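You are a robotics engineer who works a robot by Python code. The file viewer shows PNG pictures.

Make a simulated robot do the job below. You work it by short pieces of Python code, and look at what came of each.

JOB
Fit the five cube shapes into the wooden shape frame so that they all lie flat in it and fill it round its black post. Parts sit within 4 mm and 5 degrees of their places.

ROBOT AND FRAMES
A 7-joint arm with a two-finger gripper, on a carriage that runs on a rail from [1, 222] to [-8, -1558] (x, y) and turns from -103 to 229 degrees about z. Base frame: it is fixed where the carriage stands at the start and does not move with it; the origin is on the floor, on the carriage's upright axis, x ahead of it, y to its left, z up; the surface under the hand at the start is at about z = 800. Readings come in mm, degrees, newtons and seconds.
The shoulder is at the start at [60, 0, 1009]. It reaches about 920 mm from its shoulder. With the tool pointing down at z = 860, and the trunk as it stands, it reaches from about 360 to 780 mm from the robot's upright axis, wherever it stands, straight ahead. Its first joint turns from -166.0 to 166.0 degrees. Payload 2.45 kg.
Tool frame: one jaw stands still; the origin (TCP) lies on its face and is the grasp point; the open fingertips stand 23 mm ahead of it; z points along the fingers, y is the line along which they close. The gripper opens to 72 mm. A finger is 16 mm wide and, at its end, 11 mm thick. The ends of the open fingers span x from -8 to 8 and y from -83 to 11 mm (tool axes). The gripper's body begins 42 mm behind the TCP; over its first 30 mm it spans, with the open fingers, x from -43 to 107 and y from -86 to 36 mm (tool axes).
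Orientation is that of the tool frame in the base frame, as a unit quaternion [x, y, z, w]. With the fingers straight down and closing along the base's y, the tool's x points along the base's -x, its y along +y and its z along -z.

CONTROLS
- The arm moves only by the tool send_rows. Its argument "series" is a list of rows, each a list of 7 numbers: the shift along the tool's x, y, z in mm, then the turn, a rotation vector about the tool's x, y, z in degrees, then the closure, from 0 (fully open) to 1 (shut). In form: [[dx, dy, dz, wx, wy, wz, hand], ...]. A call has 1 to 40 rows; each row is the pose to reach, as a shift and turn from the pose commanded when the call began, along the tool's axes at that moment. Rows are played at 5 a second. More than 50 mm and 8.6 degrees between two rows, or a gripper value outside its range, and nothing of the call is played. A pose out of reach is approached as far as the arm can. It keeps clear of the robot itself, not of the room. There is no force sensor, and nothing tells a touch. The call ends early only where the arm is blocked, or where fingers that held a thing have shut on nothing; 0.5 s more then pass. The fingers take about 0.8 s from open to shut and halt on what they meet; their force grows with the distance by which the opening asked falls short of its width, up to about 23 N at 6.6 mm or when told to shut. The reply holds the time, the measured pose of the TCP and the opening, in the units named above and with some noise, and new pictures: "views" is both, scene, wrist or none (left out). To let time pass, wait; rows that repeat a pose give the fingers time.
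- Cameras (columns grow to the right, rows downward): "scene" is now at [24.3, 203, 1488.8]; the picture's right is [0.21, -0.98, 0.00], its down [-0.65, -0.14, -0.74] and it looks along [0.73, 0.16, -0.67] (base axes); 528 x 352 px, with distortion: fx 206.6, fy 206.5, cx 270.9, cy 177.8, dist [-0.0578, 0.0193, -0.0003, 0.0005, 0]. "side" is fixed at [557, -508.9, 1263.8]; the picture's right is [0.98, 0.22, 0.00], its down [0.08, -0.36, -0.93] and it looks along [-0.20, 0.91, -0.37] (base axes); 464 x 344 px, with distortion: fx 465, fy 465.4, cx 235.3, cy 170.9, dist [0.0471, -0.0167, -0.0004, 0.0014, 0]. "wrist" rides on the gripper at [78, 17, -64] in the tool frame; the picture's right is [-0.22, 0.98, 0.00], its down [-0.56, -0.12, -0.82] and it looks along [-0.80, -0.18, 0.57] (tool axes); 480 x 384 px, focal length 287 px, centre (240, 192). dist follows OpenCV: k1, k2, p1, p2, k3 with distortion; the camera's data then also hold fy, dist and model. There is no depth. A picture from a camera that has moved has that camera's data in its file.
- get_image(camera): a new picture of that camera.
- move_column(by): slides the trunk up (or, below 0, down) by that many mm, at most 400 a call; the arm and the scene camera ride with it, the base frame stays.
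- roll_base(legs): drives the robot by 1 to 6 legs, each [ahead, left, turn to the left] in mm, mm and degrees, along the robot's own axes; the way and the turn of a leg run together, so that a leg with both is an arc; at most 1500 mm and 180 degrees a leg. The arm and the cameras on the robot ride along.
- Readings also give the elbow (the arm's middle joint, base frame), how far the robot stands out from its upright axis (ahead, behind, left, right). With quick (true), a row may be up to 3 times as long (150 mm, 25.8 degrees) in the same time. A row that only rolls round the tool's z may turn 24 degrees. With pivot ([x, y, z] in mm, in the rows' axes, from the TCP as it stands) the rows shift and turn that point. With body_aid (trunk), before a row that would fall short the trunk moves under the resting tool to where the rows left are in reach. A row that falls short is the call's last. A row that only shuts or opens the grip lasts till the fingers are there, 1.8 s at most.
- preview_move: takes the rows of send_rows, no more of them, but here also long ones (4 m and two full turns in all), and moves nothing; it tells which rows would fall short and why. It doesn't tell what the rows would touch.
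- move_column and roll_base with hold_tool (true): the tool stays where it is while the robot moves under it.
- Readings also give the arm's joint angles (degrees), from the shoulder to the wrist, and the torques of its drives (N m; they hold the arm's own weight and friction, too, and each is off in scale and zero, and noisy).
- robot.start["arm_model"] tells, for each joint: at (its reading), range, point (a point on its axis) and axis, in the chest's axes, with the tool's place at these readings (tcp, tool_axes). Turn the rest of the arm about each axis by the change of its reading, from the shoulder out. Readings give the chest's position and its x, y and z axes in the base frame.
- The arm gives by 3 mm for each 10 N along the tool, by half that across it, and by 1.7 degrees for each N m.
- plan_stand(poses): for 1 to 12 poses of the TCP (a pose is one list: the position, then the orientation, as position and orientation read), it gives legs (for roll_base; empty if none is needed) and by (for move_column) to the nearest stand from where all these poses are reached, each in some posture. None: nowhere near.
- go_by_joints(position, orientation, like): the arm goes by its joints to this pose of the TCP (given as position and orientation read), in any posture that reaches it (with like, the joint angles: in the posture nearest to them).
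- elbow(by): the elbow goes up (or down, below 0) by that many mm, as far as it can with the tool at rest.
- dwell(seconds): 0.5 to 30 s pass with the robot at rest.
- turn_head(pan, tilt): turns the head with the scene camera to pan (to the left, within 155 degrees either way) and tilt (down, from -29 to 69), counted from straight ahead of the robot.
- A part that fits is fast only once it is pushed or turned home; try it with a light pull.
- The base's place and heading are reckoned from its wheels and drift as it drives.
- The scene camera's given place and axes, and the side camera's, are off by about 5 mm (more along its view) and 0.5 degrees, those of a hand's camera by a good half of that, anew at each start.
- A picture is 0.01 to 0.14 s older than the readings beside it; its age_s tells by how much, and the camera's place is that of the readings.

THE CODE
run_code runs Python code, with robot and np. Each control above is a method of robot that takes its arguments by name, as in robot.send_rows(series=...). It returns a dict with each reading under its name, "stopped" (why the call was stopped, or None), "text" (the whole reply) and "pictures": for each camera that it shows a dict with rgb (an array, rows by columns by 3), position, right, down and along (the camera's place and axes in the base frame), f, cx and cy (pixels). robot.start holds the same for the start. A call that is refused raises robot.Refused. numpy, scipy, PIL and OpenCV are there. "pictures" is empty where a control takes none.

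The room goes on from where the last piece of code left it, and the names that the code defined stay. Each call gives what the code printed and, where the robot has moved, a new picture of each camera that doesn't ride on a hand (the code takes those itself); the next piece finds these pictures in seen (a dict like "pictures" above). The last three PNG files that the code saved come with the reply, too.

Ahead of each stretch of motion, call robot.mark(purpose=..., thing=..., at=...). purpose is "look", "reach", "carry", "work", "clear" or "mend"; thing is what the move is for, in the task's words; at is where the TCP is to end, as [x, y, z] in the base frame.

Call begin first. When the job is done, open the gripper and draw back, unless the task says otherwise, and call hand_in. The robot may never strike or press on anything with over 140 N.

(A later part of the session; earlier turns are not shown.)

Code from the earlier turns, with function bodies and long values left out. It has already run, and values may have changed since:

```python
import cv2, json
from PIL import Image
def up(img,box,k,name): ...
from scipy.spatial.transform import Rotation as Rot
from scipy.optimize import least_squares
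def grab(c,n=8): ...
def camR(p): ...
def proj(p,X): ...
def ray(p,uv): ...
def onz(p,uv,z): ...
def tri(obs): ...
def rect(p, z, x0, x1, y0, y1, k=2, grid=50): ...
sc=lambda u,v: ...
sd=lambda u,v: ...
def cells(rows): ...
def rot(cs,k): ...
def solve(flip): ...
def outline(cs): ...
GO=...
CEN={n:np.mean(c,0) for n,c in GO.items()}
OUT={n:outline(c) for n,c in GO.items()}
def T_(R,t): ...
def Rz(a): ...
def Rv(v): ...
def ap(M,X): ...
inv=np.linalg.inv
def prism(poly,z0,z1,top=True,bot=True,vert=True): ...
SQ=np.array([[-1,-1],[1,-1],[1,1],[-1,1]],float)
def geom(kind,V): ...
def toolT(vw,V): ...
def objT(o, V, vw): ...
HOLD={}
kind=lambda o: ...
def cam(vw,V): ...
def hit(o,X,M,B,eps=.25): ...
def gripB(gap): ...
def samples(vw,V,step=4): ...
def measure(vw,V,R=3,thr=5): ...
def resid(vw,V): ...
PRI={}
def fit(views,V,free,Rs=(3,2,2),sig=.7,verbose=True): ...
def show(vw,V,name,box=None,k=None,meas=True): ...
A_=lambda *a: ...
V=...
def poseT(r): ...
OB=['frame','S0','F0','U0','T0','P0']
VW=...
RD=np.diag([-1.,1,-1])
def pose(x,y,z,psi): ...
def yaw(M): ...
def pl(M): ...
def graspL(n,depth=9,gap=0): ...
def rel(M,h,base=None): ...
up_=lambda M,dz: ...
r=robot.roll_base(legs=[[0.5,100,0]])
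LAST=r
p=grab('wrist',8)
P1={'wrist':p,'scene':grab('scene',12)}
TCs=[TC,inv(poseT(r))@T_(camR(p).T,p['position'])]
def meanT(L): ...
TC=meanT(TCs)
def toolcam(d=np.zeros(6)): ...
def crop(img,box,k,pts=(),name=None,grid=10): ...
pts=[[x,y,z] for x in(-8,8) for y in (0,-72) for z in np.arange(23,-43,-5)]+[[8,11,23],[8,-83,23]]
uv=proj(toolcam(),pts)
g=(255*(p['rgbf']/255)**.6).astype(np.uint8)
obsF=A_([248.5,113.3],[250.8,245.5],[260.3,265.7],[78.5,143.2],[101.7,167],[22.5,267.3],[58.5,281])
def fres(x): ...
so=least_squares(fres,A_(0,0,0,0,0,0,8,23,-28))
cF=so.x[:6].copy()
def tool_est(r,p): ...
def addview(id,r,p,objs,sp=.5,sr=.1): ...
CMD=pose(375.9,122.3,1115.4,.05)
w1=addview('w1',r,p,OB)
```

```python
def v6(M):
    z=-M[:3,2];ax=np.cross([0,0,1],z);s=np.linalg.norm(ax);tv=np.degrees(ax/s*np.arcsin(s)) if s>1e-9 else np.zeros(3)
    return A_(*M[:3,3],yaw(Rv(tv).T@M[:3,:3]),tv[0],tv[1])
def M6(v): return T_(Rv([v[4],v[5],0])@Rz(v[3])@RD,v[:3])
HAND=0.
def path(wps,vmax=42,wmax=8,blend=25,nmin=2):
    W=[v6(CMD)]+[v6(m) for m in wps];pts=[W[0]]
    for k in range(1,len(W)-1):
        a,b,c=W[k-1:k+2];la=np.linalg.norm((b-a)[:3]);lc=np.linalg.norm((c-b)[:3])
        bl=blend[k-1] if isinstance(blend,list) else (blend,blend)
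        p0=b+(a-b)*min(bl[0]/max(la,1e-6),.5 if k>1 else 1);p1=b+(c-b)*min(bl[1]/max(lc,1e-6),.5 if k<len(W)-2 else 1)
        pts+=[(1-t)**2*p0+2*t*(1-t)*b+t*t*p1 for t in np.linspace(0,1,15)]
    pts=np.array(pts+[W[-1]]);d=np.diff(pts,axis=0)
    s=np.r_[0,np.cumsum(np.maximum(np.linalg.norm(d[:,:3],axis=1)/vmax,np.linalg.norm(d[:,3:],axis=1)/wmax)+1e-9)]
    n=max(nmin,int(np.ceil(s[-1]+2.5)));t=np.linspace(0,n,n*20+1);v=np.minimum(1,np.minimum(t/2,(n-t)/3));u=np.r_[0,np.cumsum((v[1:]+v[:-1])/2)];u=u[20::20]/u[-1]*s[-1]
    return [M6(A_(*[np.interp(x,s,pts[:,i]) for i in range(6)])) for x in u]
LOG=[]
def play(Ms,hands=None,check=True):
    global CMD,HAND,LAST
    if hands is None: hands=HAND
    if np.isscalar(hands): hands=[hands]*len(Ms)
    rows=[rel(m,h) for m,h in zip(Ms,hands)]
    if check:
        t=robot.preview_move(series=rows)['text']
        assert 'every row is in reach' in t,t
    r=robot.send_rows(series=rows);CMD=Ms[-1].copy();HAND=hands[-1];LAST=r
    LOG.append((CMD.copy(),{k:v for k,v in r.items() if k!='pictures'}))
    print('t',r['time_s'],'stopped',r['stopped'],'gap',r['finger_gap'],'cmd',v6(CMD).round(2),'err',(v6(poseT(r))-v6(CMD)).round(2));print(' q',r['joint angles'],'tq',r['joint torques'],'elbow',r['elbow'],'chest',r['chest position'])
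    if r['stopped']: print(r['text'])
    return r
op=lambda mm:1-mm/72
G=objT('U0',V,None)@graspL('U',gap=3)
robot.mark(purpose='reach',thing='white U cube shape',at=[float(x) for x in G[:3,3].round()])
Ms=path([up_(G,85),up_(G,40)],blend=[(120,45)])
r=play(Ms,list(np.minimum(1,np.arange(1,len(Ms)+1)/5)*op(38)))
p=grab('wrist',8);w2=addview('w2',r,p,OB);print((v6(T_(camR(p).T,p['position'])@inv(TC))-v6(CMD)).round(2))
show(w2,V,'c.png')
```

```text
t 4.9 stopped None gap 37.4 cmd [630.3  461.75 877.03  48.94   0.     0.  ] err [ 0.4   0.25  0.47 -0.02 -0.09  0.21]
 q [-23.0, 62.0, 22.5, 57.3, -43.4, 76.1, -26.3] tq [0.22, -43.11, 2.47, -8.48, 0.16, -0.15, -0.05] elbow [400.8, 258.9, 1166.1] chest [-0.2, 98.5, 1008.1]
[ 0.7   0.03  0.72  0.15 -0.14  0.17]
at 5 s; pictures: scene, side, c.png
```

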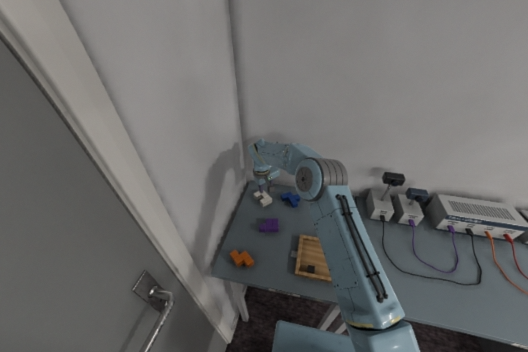

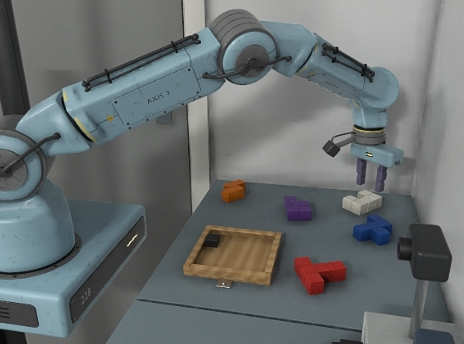

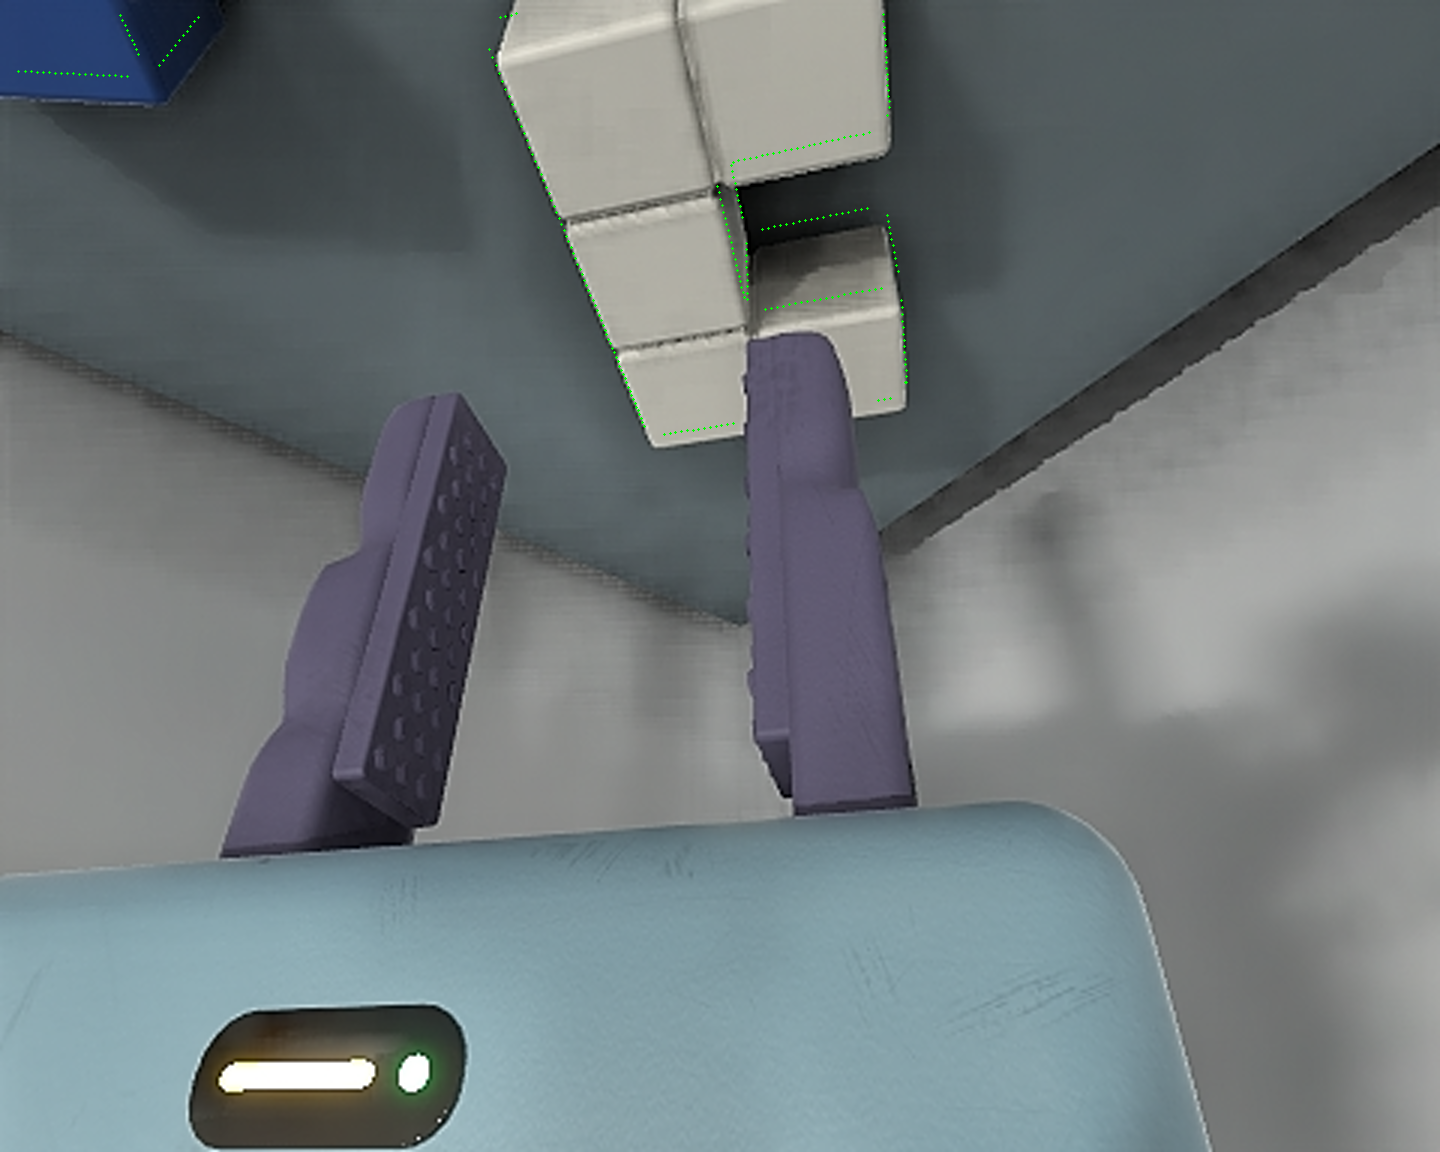

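```python
def prismN(poly,hole=False):
    N=[];n=len(poly);s=-1 if hole else 1
    nrm=lambda a,b:s*A_(b[1]-a[1],a[0]-b[0],0)/np.linalg.norm(b-a)
    for k in range(n):
        a=poly[k];b=poly[(k+1)%n];c=poly[k-1];n1=nrm(a,b);n0=nrm(c,a)
        cv=s*np.cross(np.r_[a-c,0],np.r_[b-a,0])[2]>0
        N+=[[n1,A_(0,0,1)],[n1,A_(0,0,-1)] if not hole else np.zeros((2,3)),[n0,n1] if cv else np.zeros((2,3))]
    return N
EN={n:np.array(prismN(OUT[n][0])) for n in GO};EN['frame']=np.array(prismN(SQ)+prismN(SQ,True)+prismN(SQ))
_measure=measure
V['bev']=A_(1.,.7);PRI['bev']=(A_(1,.7),[.4,.4])
def measure(vw,V,R=3,thr=5):
    _measure(vw,V,R,thr);q=cam(vw,V)
    for m in vw['m']:
        E=geom(kind(m['o']),V)[0];M=objT(m['o'],V,vw);D=E[m['ei'],1]-E[m['ei'],0];X=E[m['ei'],0]+m['t'][:,None]*D
        v=ap(inv(M),q['position'])-X;N=EN[kind(m['o'])][m['ei']];ns=N.sum(1)
        both=((N[:,0]*v).sum(1)>0)&((N[:,1]*v).sum(1)>0)
        mm=np.cross(D,v);mm/=np.linalg.norm(mm,axis=1,keepdims=True);mm*=np.sign((mm*ns).sum(1))[:,None]
        mm[both]=ns[both]/2**.5;m['off']=mm-ns
        pxmm=q['f']/np.linalg.norm(v,axis=1)
        m['w']=np.where(both|(np.abs(ns).sum(1)==0),1/np.sqrt(1+(1.5*pxmm)**2),1.)
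def resid(vw,V):
    q=cam(vw,V);r=[np.zeros(0)]
    for m in vw['m']:
        E=geom(kind(m['o']),V)[0];X=E[m['ei'],0]+m['t'][:,None]*(E[m['ei'],1]-E[m['ei'],0])+m['off']*V['bev'][int(m['o']=='frame')]
        r.append(((proj(q,ap(objT(m['o'],V,vw),X))-m['uv'])*m['n']).sum(1)*m['w'])
    return np.concatenate(r)
def fit(views,V,free,Rs=(3,2,2),sig=.7,verbose=True):
    for R in Rs:
        for vw in views:
            if R and not(vw.get('done') and 'm' in vw): measure(vw,V,R)
        idx={};n=0
        for k in free: idx[k]=n;n+=len(V[k])
        for it in range(3):
            A=np.eye(n)*1e-3;b=np.zeros(n)
            for vw in views:
                r=resid(vw,V);w=1/(1+(r/(.5 if R<3 else R/3))**2)/sig**2;J=np.zeros((len(r),n))
                if vw['cam']!='wrist': w*=.3
                os_={m['o'] for m in vw['m']}
                for k in free:
                    if k in os_ or k in('cube','bev','zt','fdim','post','frame','c_'+vw['cam'],'n_'+vw['id']):
                        for i in range(len(V[k])):
                            V[k][i]+=.01;J[:,idx[k]+i]=(resid(vw,V)-r)/.01;V[k][i]-=.01
                A+=J.T@(J*w[:,None]);b-=J.T@(w*r)
            for k in free:
                if k in PRI:
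                    mu,sg=PRI[k];sl=np.arange(idx[k],idx[k]+len(V[k]));sg=np.array(sg,float);Hh=np.diag(1/sg**2) if sg.ndim==1 else inv(sg)
                    A[np.ix_(sl,sl)]+=Hh;b[sl]-=Hh@(V[k]-mu)
            dx=np.linalg.solve(A,b)
            for k in free: V[k]+=dx[idx[k]:idx[k]+len(V[k])]
    sd_=np.sqrt(np.diag(inv(A)))
    if verbose:
        for k in free:
            if verbose is True or k in verbose: print(k,V[k].round(2),'+-',sd_[idx[k]:idx[k]+len(V[k])].round(2))
        print({vw['id']:(len(resid(vw,V)),round(float(np.median(np.abs(resid(vw,V)))),2)) for vw in views})
covF=inv(so.jac.T@so.jac)[:6,:6]*2+np.diag([.2,.2,.2,.02,.02,.02])**2
PRI['c_wrist']=(cF.copy(),covF)
fit([w2],V,['U0'],Rs=(12,8,4,2))
w2['skip']=['F0']
fit(VW,V,list(V),Rs=(2,2),verbose=False)
w2['skip']=[]
for vw in VW: vw['done']=vw is not w2
fit(VW,V,list(V),Rs=(6,3),verbose=False)
for vw in VW: vw['done']=False
fit(VW,V,list(V),Rs=(2,2))
show(w2,V,'c.png',(0,0,360,180))
```

```text
U0 [636.89 461.22  48.58] +- [0.08 0.08 0.15]
{'w2': (97, 0.28)}
cube [24.86  0.22 23.16] +- [0.12 0.11 0.36]
zt [799.12] +- [1.09]
frame [402.83 204.82  -0.29] +- [0.75 0.77 0.2 ]
fdim [63.19 75.89  5.48 15.81] +- [0.36 0.36 0.99 0.59]
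post [-51.32  25.36  12.73  19.11] +- [1.46 1.77 1.02 1.74]
S0 [342.37 466.33  51.92] +- [1.34 1.7  2.2 ]
F0 [655.32 337.58  33.19] +- [0.88 0.64 0.48]
U0 [637.32 461.21  48.61] +- [0.78 0.62 0.2 ]
T0 [551.89 161.62 114.75] +- [0.87 0.67 0.33]
P0 [496.08 398.68  11.87] +- [1.   0.87 1.71]
c_scene [ 2.05 -0.63  3.15  0.32  0.55  0.16] +- [3.28 3.16 2.51 0.22 0.22 0.2 ]
c_side [ 2.11  3.22 -6.44 -0.1   0.23  0.36] +- [2.51 2.32 2.85 0.13 0.16 0.14]
c_wrist [-5.4  -1.53  3.05 -0.04 -0.04 -0.02] +- [0.31 0.64 0.52 0.15 0.13 0.1 ]
n_w0 [-0.06  0.27 -0.11 -0.02 -0.02  0.02] +- [0.57 0.85 0.47 0.09 0.09 0.11]
n_w1 [-0.09  0.13 -0.09 -0.03 -0.02 -0.  ] +- [0.45 0.47 0.47 0.08 0.08 0.09]
n_w2 [ 0.19  0.08  0.15 -0.01  0.    0.01] +- [0.49 0.49 0.47 0.1  0.1  0.1 ]
bev [0.69 0.56] +- [0.33 0.37]
{'sc0': (201, 0.15), 'sd0': (380, 0.18), 'w0': (80, 0.12), 'w1': (157, 0.11), 'sc1': (210, 0.15), 'w2': (112, 0.09)}
at 5 s; pictures: c.png
```

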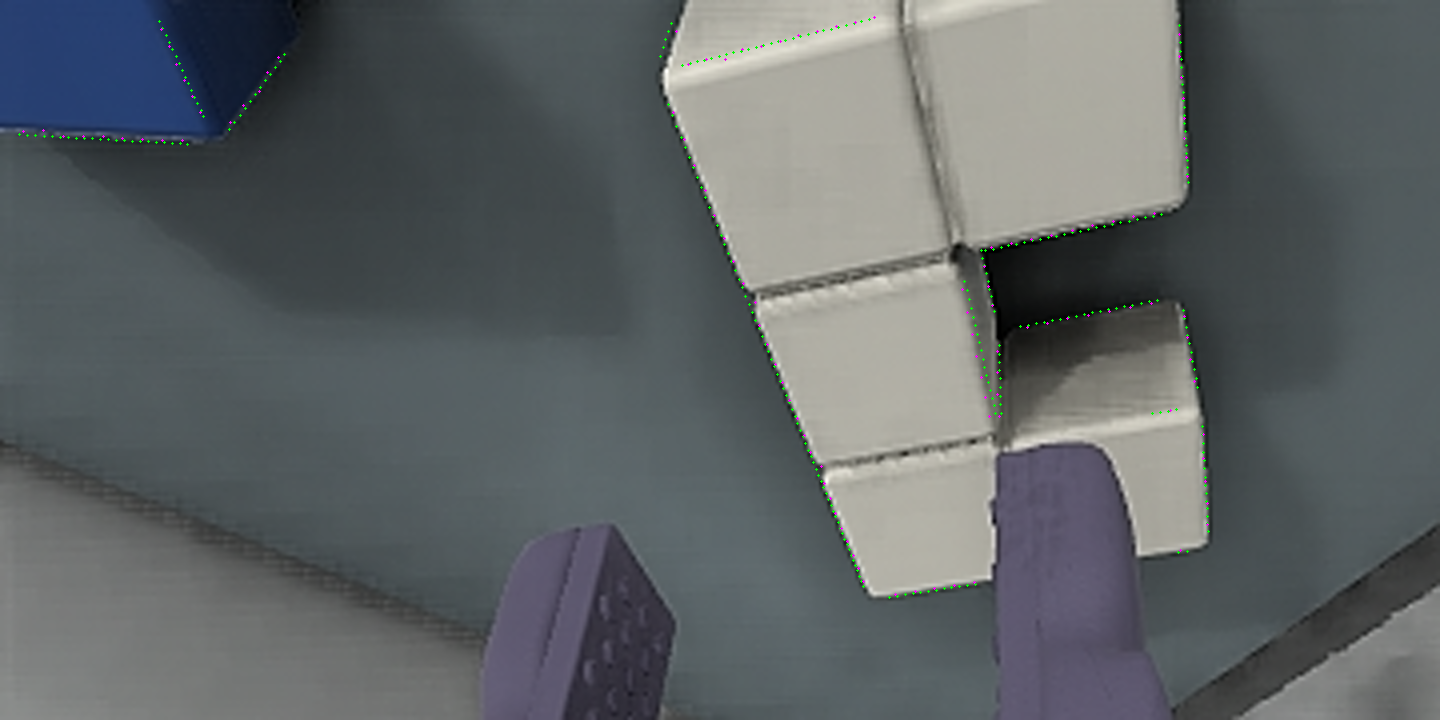

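```python
def comp(G,vw,k=1.):
    e=v6(toolT(vw,V))-v6(vw['cmd']);e[3:]*=.6
    return M6(v6(G)-k*e)
G3=comp(objT('U0',V,None)@graspL('U',gap=3),w2);G=comp(objT('U0',V,None)@graspL('U',gap=.6),w2)
r=play(path([up_(G3,18),up_(G3,5),G],vmax=14,blend=8))
w3=addview('w3',r,grab('wrist',8),OB)
fit([w3],V,['n_w3'],Rs=(5,3,2))
fit(VW,V,list(V),Rs=(2,2),verbose=['cube','bev','zt','U0','c_wrist','n_w2','n_w3'])
print('grasp in tool',(inv(toolT(w3,V))@objT('U0',V,None)@graspL('U')).round(3))
show(w3,V,'c.png',(0,0,360,240))
```

```text
t 6.5 stopped None gap 37.4 cmd [634.81 463.05 835.84  48.57   0.07  -0.12] err [ 1.19  0.85  1.16 -0.16  0.03 -0.09]
 q [-23.5, 65.8, 21.9, 56.5, -43.0, 71.9, -24.0] tq [-0.67, -42.5, 2.22, -8.6, 0.04, -0.01, -0.09] elbow [407.1, 265.9, 1143.1] chest [-0.1, 98.6, 1008.1]
n_w3 [-0.06  0.36  0.45  0.01  0.07  0.04] +- [0.07 0.05 0.1  0.09 0.08 0.06]
{'w3': (146, 0.18)}
cube [24.85  0.26 23.36] +- [0.11 0.1  0.29]
zt [799.43] +- [0.94]
U0 [637.21 461.    48.69] +- [0.61 0.48 0.16]
c_wrist [-5.42 -1.37  2.97  0.03 -0.02 -0.  ] +- [0.3  0.6  0.51 0.12 0.11 0.09]
n_w2 [ 0.25 -0.12  0.02 -0.04 -0.03  0.04] +- [0.36 0.35 0.36 0.09 0.09 0.08]
bev [0.69 0.57] +- [0.3  0.37]
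n_w3 [ 0.01  0.23  0.23  0.03  0.07 -0.03] +- [0.36 0.36 0.37 0.09 0.09 0.08]
{'sc0': (202, 0.15), 'sd0': (379, 0.16), 'w0': (80, 0.1), 'w1': (156, 0.11), 'sc1': (209, 0.16), 'w2': (112, 0.16), 'w3': (146, 0.18)}
grasp in tool [[ 1.     0.002  0.003  1.064]
 [-0.002  1.     0.004 -1.358]
 [-0.003 -0.004  1.    -0.07 ]
 [ 0.     0.     0.     1.   ]]
at 6 s; pictures: scene, side, c.png
```

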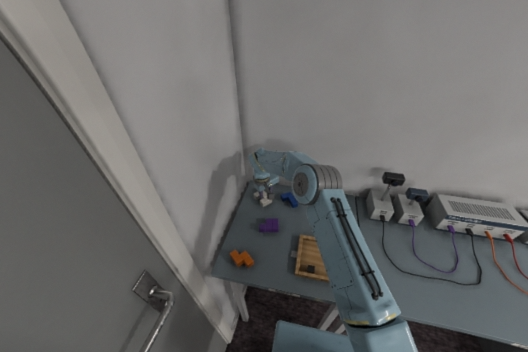

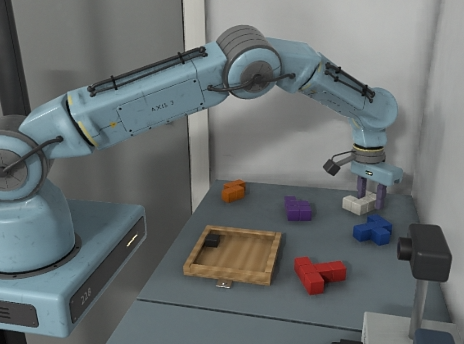

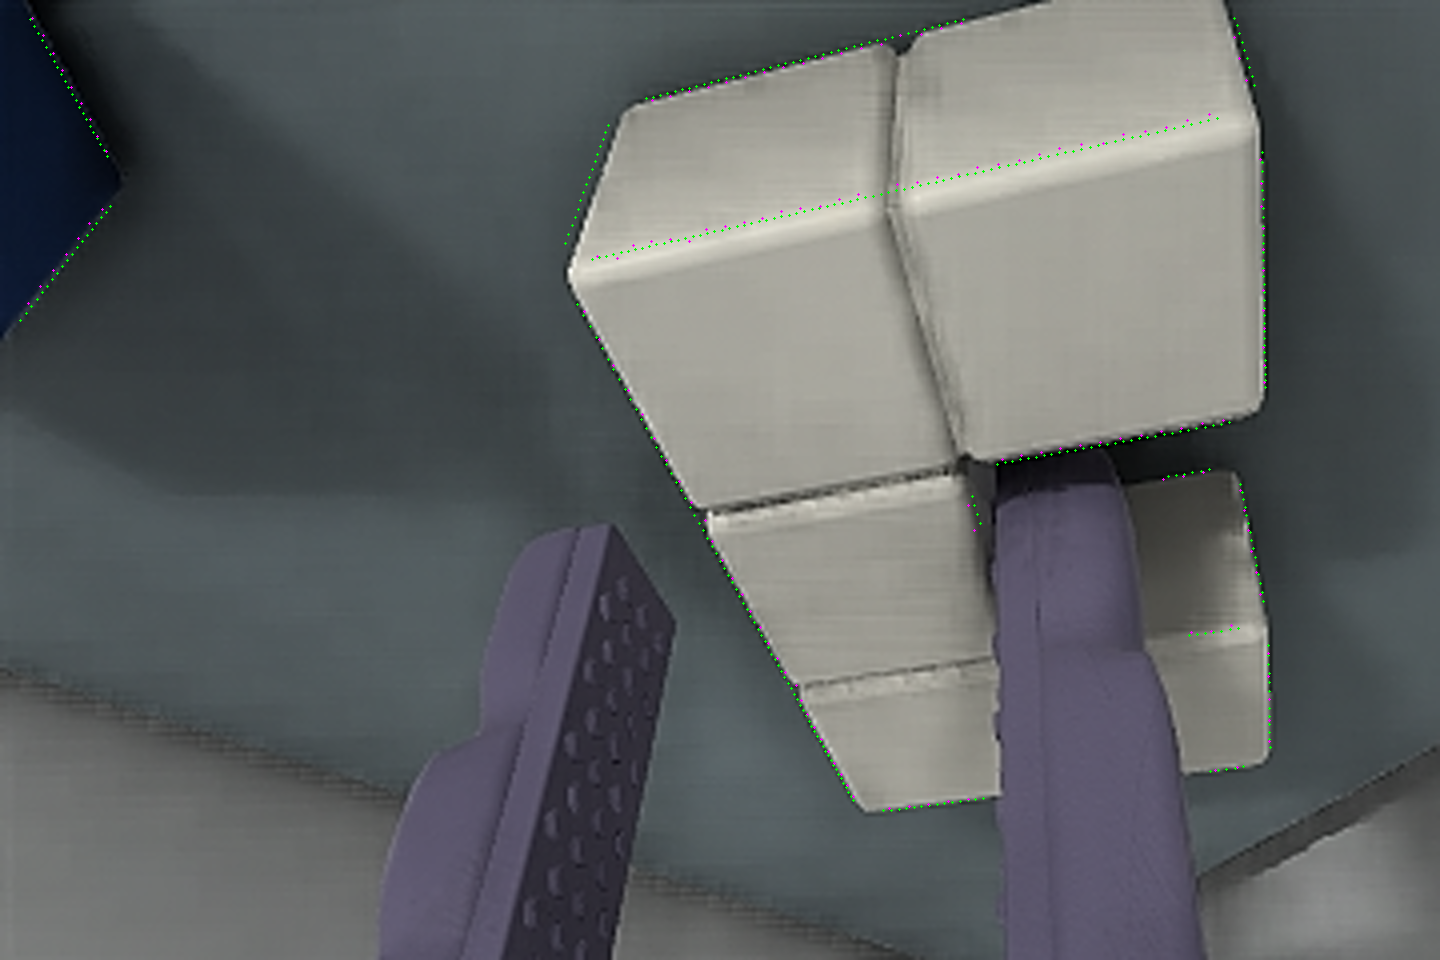

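```python
V['bev'][0]=1.3;V['cube'][1]=0.05;V['cube'][2]=24;PRI['bev']=(A_(1.3,.7),[.6,.4])
fit(VW,V,list(V),Rs=(4,3,3),verbose=['cube','bev','zt','U0','c_wrist','n_w2','n_w3','fdim'])
r=play([CMD],1.)
def sethold(n,vw):
    HOLD[n+'h']=inv(graspL(n));D=inv(HOLD[n+'h'])@inv(toolT(vw,V))@objT(n+'0',V,None)
    V[n+'h']=np.r_[D[:3,3],np.degrees(Rot.from_matrix(D[:3,:3]).as_rotvec())];print('before',V[n+'h'].round(2))
sethold('U',w3)
OB=['frame','S0','F0','Uh','T0','P0']
w4=addview('w4',r,grab('wrist',8),OB)
fit([w4],V,['Uh'],Rs=(8,4,3))
show(w4,V,'c.png',(0,0,360,240))
```

```text
cube [24.84  0.25 24.11] +- [0.11 0.1  0.26]
zt [799.02] +- [0.93]
fdim [63.23 75.59 14.98 16.04] +- [0.32 0.33 0.72 0.54]
U0 [637.12 460.96  48.72] +- [0.61 0.47 0.15]
c_wrist [-5.45 -1.25  2.86  0.08  0.   -0.02] +- [0.29 0.6  0.51 0.12 0.11 0.09]
n_w2 [ 0.26 -0.15  0.11 -0.07 -0.05  0.08] +- [0.35 0.35 0.36 0.09 0.09 0.08]
bev [1.18 0.42] +- [0.32 0.36]
n_w3 [ 0.05  0.25  0.23  0.09  0.12 -0.06] +- [0.36 0.36 0.37 0.09 0.09 0.08]
{'sc0': (197, 0.14), 'sd0': (415, 0.19), 'w0': (80, 0.12), 'w1': (164, 0.14), 'sc1': (214, 0.15), 'w2': (113, 0.16), 'w3': (148, 0.22)}
t 7.0 stopped None gap 23.5 cmd [634.81 463.05 835.84  48.57   0.07  -0.12] err [ 1.29  0.75  1.36 -0.16  0.03 -0.09]
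 q [-23.5, 65.8, 21.9, 56.5, -43.0, 71.9, -24.0] tq [-0.37, -42.75, 2.19, -8.41, 0.15, -0.06, -0.07] elbow [407.1, 265.9, 1143.1] chest [-0.1, 98.5, 1008.2]
before [-1.18 -1.14  0.4   0.27  0.12  0.13]
Uh [-1.25 -0.39  0.58  0.07 -0.05  0.11] +- [0.08 0.09 0.1  0.25 0.15 0.09]
{'w4': (137, 0.19)}
at 7 s; pictures: scene, side, c.png
```

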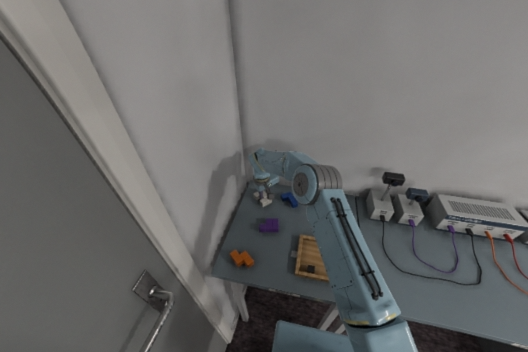

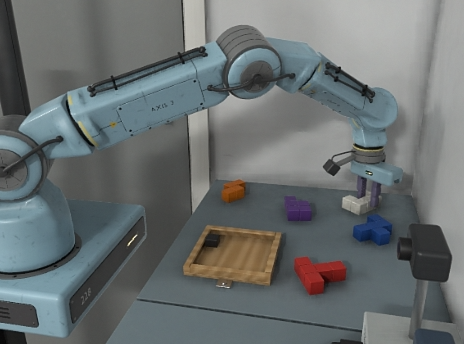

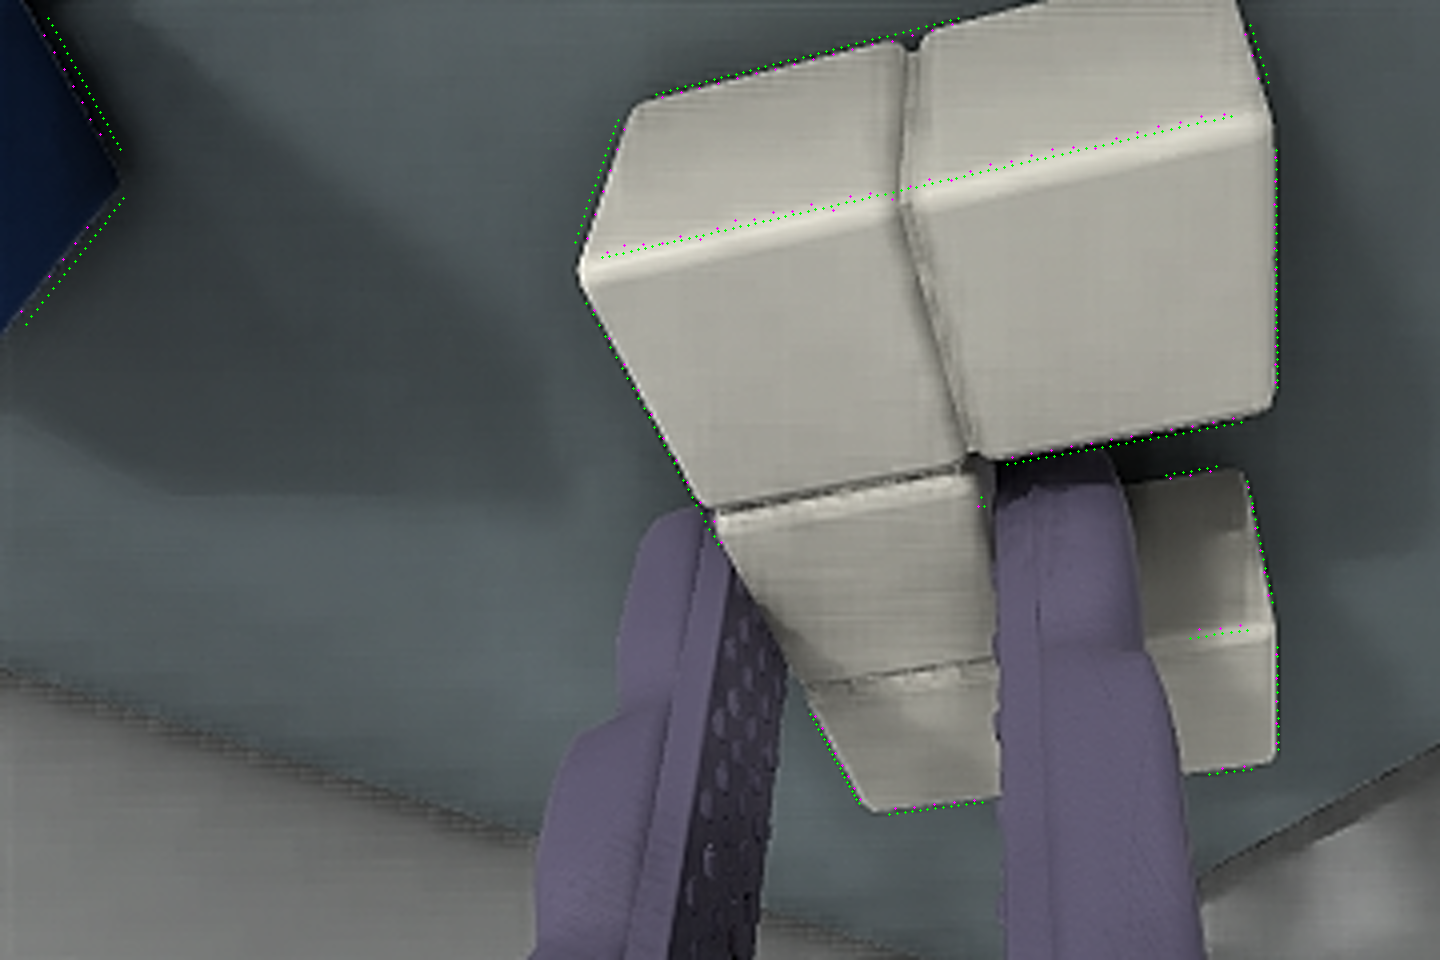

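```python
V['fdim'][2]=4.5;PRI['fdim']=(A_(63.2,75.5,4.5,16),[2,2,1,2])
fit(VW,V,list(V),Rs=(2,2),verbose=['cube','bev','zt','fdim','frame','Uh','post'])
def placeT(n,dx=0,dy=0,da=0,dz=0,h=None):
    V2=dict(V);V2[n+'f']=A_(dx,dy,da);h=h or n+'h';v=V[h]
    return up_(objT(n+'f',V2,None),dz)@inv(HOLD[h]@T_(Rv(v[3:]),v[:3]))
xyz=lambda M:[float(x) for x in M[:3,3].round()]
robot.mark(purpose='carry',thing='white U cube shape',at=xyz(placeT('U')))
H=placeT('U',-4,4,0,24)
r=play(path([up_(CMD,70),up_(H,40),H],vmax=36,blend=[(35,45),(50,25)]))
w5=addview('w5',r,grab('wrist',8),OB)
show(w5,V,'c.png',(0,0,480,290))
```

```text
cube [24.84  0.27 23.39] +- [0.11 0.1  0.29]
zt [799.42] +- [0.94]
frame [402.19 205.16  -0.26] +- [0.67 0.71 0.2 ]
fdim [63.21 75.8   4.87 15.88] +- [0.34 0.34 0.7  0.53]
post [-51.37  25.94  12.68  18.86] +- [1.43 1.75 1.03 1.71]
bev [0.67 0.55] +- [0.35 0.36]
Uh [-1.34 -0.45  1.04 -0.03  0.01  0.12] +- [0.48 0.3  0.82 0.28 0.18 0.15]
{'sc0': (201, 0.16), 'sd0': (383, 0.17), 'w0': (80, 0.1), 'w1': (155, 0.11), 'sc1': (210, 0.16), 'w2': (112, 0.15), 'w3': (145, 0.18), 'w4': (126, 0.16)}
t 9.5 stopped stopped in row 11: the held thing left the tool; the commanded pose is now the measured one gap 0.0 cmd [424.21 171.98 865.36  -0.39   0.03  -0.02] err [39.29 57.72 40.64  9.33  0.11 -0.32]
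 q [-4.1, 29.4, 17.5, 121.4, -25.8, 36.1, 15.5] tq [0.08, -25.73, 0.87, -6.4, 0.19, 0.03, -0.11] elbow [288.7, 125.0, 1343.8] chest [-0.3, 98.6, 1008.3]
time_s: 9.5
position: [463.5, 229.7, 906.0]
orientation: [-0.078, 0.997, 0.001, 0.003]
finger_gap: 0.0
joint angles: [-4.1, 29.4, 17.5, 121.4, -25.8, 36.1, 15.5]
joint torques: [0.08, -25.73, 0.87, -6.4, 0.19, 0.03, -0.11]
elbow: [288.7, 125.0, 1343.8]
joints allow a turn about the tool's z of: [310.0, -220.0]
trunk travel left (down, up): [-492.0, 98.0]
robot x, y, heading: [-1.3, 97.1, 0.0]
stands out: [523.0, 228.0, 335.0, 1867.0]
chest position: [-0.3, 98.6, 1008.3]
chest axes: [[1.0, 0.001, 0.0002], [-0.001, 1.0, -0.0001], [-0.0002, 0.0001, 1.0]]
head pan, tilt: [12.3, 42.0]
stopped in row 11: the held thing left the tool; the commanded pose is now the measured one
at 10 s; pictures: scene, side, c.png
```

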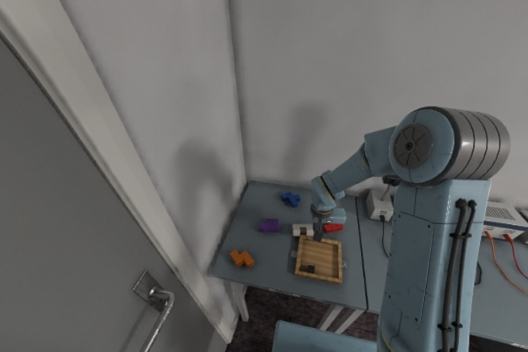

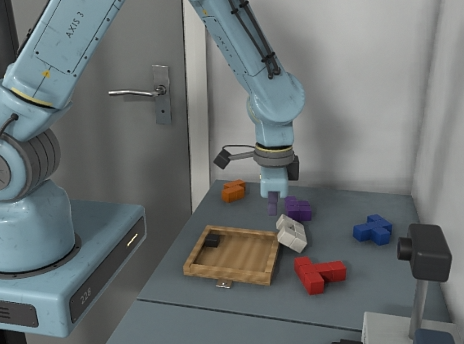

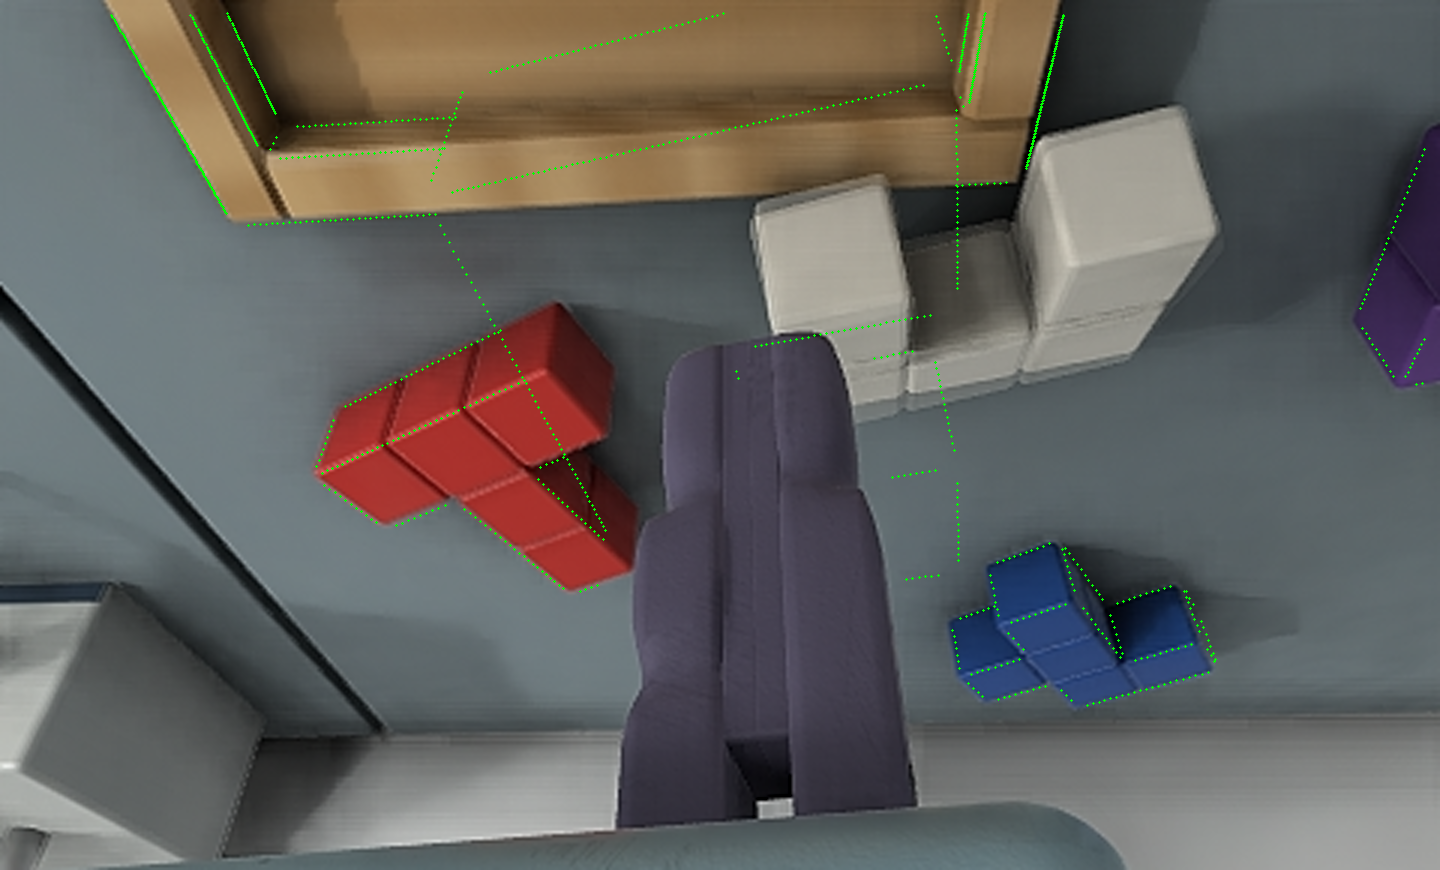

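```python
VW.remove(w5) if False else VW.pop()
CMD=poseT(r);rstop=r
pa=grab('wrist',1);pb=grab('wrist',8);pc=grab('wrist',1)
print(np.abs(pa['rgbf']-pc['rgbf'])[30:140,245:410].mean(),np.abs(pa['rgbf']-pc['rgbf'])[100:200,100:215].mean())
ps=grab('side',12);pn=grab('scene',12)
crop(pb['rgb'],(0,0,480,290),3,name='a.png',grid=0)
crop(ps['rgb'],(170,165,410,305),6,name='b.png',grid=0)
crop(pn['rgb'],(220,170,370,290),8,name='c.png',grid=0)
```

```text
0.96277318640955 0.9328695652173913
at 10 s; pictures: a.png, b.png, c.png
```

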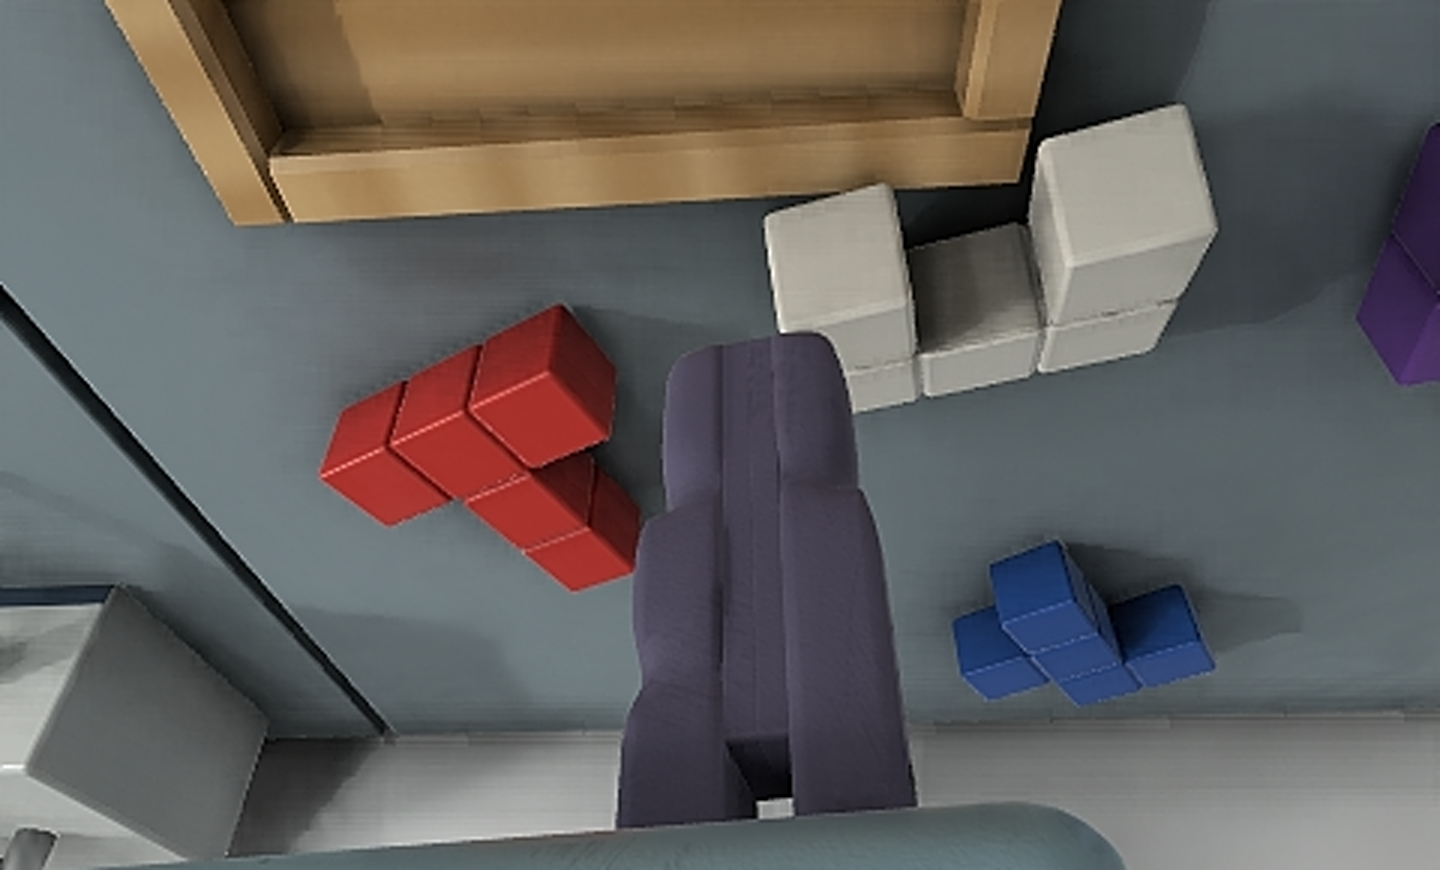

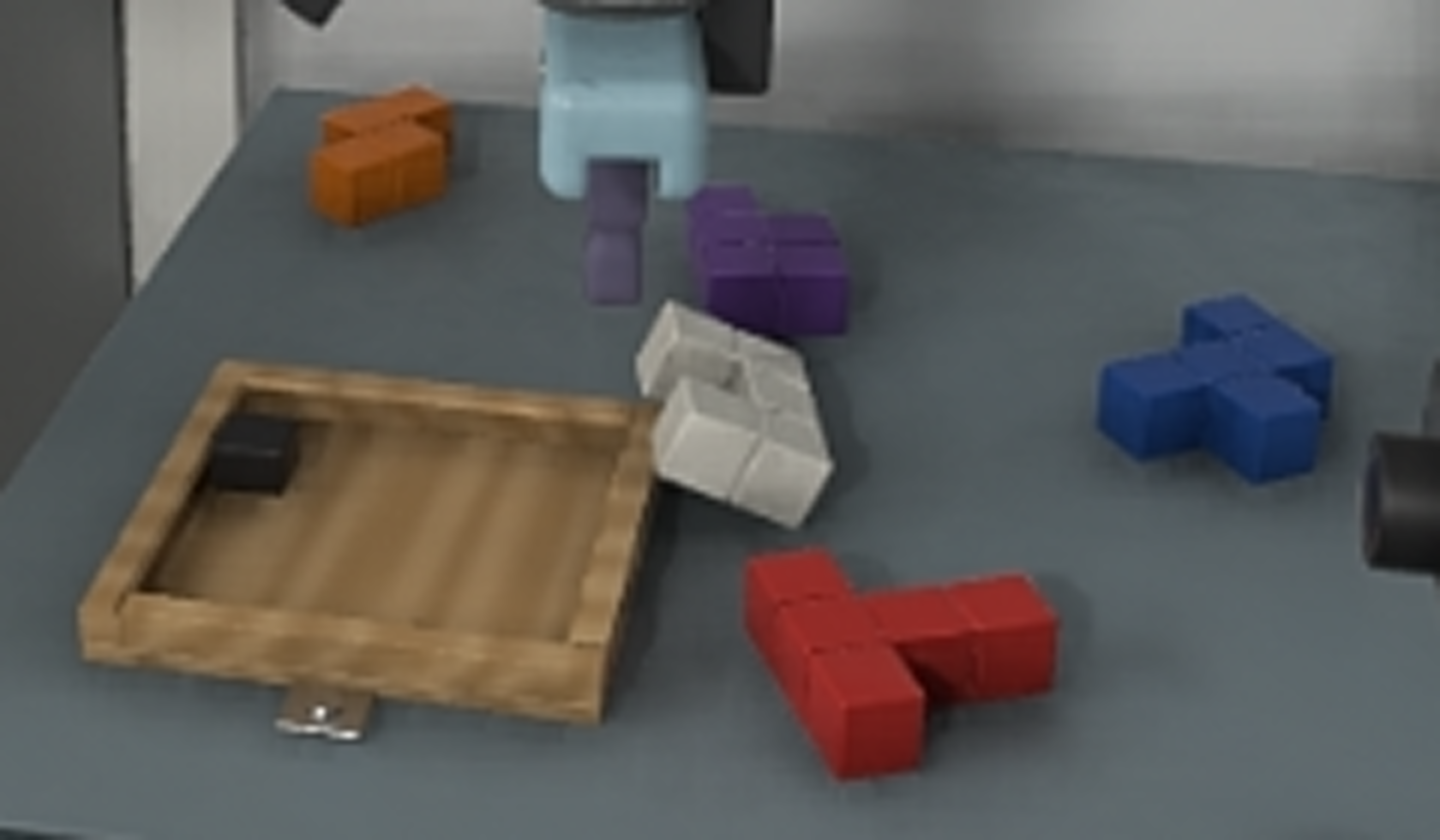

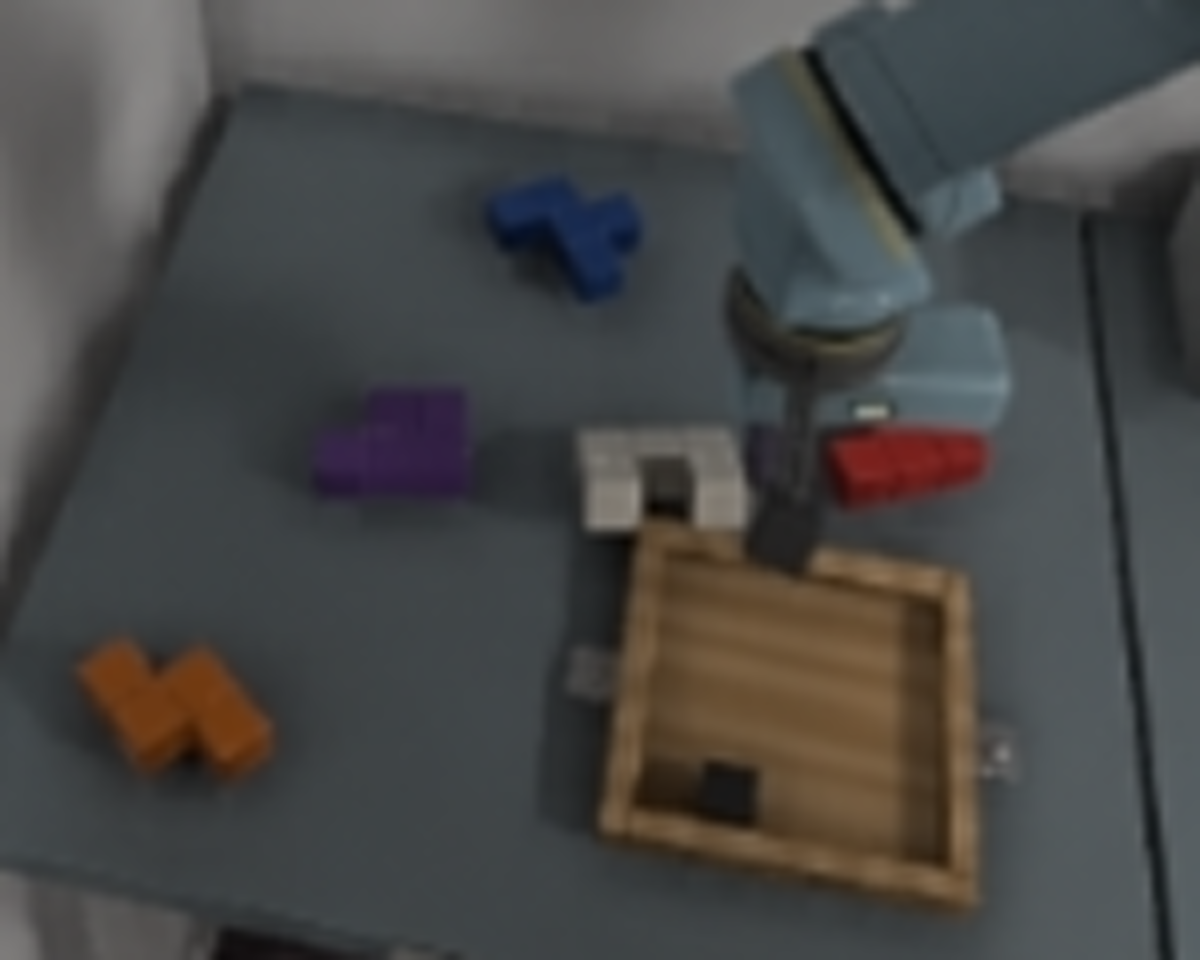

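```python
_objT=objT
def objT(o,V,vw):
    if o!='frame' and o[1]=='t':
        v=V[o];return T_(Rz(v[3])@Rv([v[4],v[5],0]),v[:3])
    return _objT(o,V,vw)
V['Ut']=A_(500,275,807,102,20,0)
OB=['frame','S0','F0','Ut','T0','P0']
w5=addview('w5',rstop,pb,OB,sp=1,sr=.25)
w5['skip']=['Ut'];fit([w5],V,['n_w5'],Rs=(4,3,2));w5['skip']=[]
sd1=dict(id='sd1',cam='side',p=ps,objs=OB)
a=V['cube'][0];L=lambda i,j,z:np.r_[(A_(i,j)-CEN['U'])*a,z]
ob=[(w5,L(4.5,1.5,24),(1186/3,103/3)),(w5,L(3.5,1.5,24),(1040/3,142/3)),(w5,L(2.5,1.5,24),(886/3,182/3)),(w5,L(1.5,1.5,24),(765/3,215/3))]
ob=[(w5,L(4.5,1.5,0),(1186/3,103/3)),(w5,L(3.5,1.5,0),(1040/3,142/3)),(w5,L(2.5,1.5,0),(886/3,182/3)),(w5,L(1.5,1.5,0),(765/3,215/3)),(w5,L(4.5,1.5,24),(1218/3,230/3)),(w5,L(4.5,-.5,24),(1150/3,350/3)),
 (sd1,L(1.5,-.5,0),(170+797/6-.4,165+528/6-.4)),(sd1,L(1.5,-.5,24),(170+834/6-.4,165+465/6-.4)),(sd1,L(4.5,1.5,24),(170+670/6-.4,165+300/6-.4))]
def f_(x):
    V['Ut']=x.copy();return np.concatenate([proj(cam(v,V),ap(objT('Ut',V,v),X))-uv for v,X,uv in ob])
s_=least_squares(f_,V['Ut']);V['Ut']=s_.x.copy();print(s_.x.round(1),s_.fun.round(1))
fit([w5,sd1],V,['Ut'],Rs=(3,2,2))
show(w5,V,'a.png',(0,0,480,290))
g=(255*(pb['rgbf']/255)**.8).astype(np.uint8)
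crop(g,(240,0,410,140),8,name='b.png',grid=0);crop(g,(25,0,165,85),10,name='c.png',grid=0)
```

```text
n_w5 [ 0.74  0.86 -0.67  0.06 -0.04  0.12] +- [0.12 0.15 0.08 0.06 0.06 0.04]
{'w5': (447, 0.18)}
[495.7 273.7 807.7 102.1  25.1   0.6] [ 0.4 -0.2 -1.8  0.3  2.3 -0.5 -1.6  0.2  0.8 -0.  -0.2  0.2  0.6  0.5  0.6  0.7 -0.  -0.2]
Ut [495.28 273.81 808.35 102.66  23.23   0.05] +- [0.28 0.24 0.36 0.34 0.3  0.38]
{'w5': (536, 0.17), 'sd1': (389, 0.16)}
at 10 s; pictures: a.png, b.png, c.png
```

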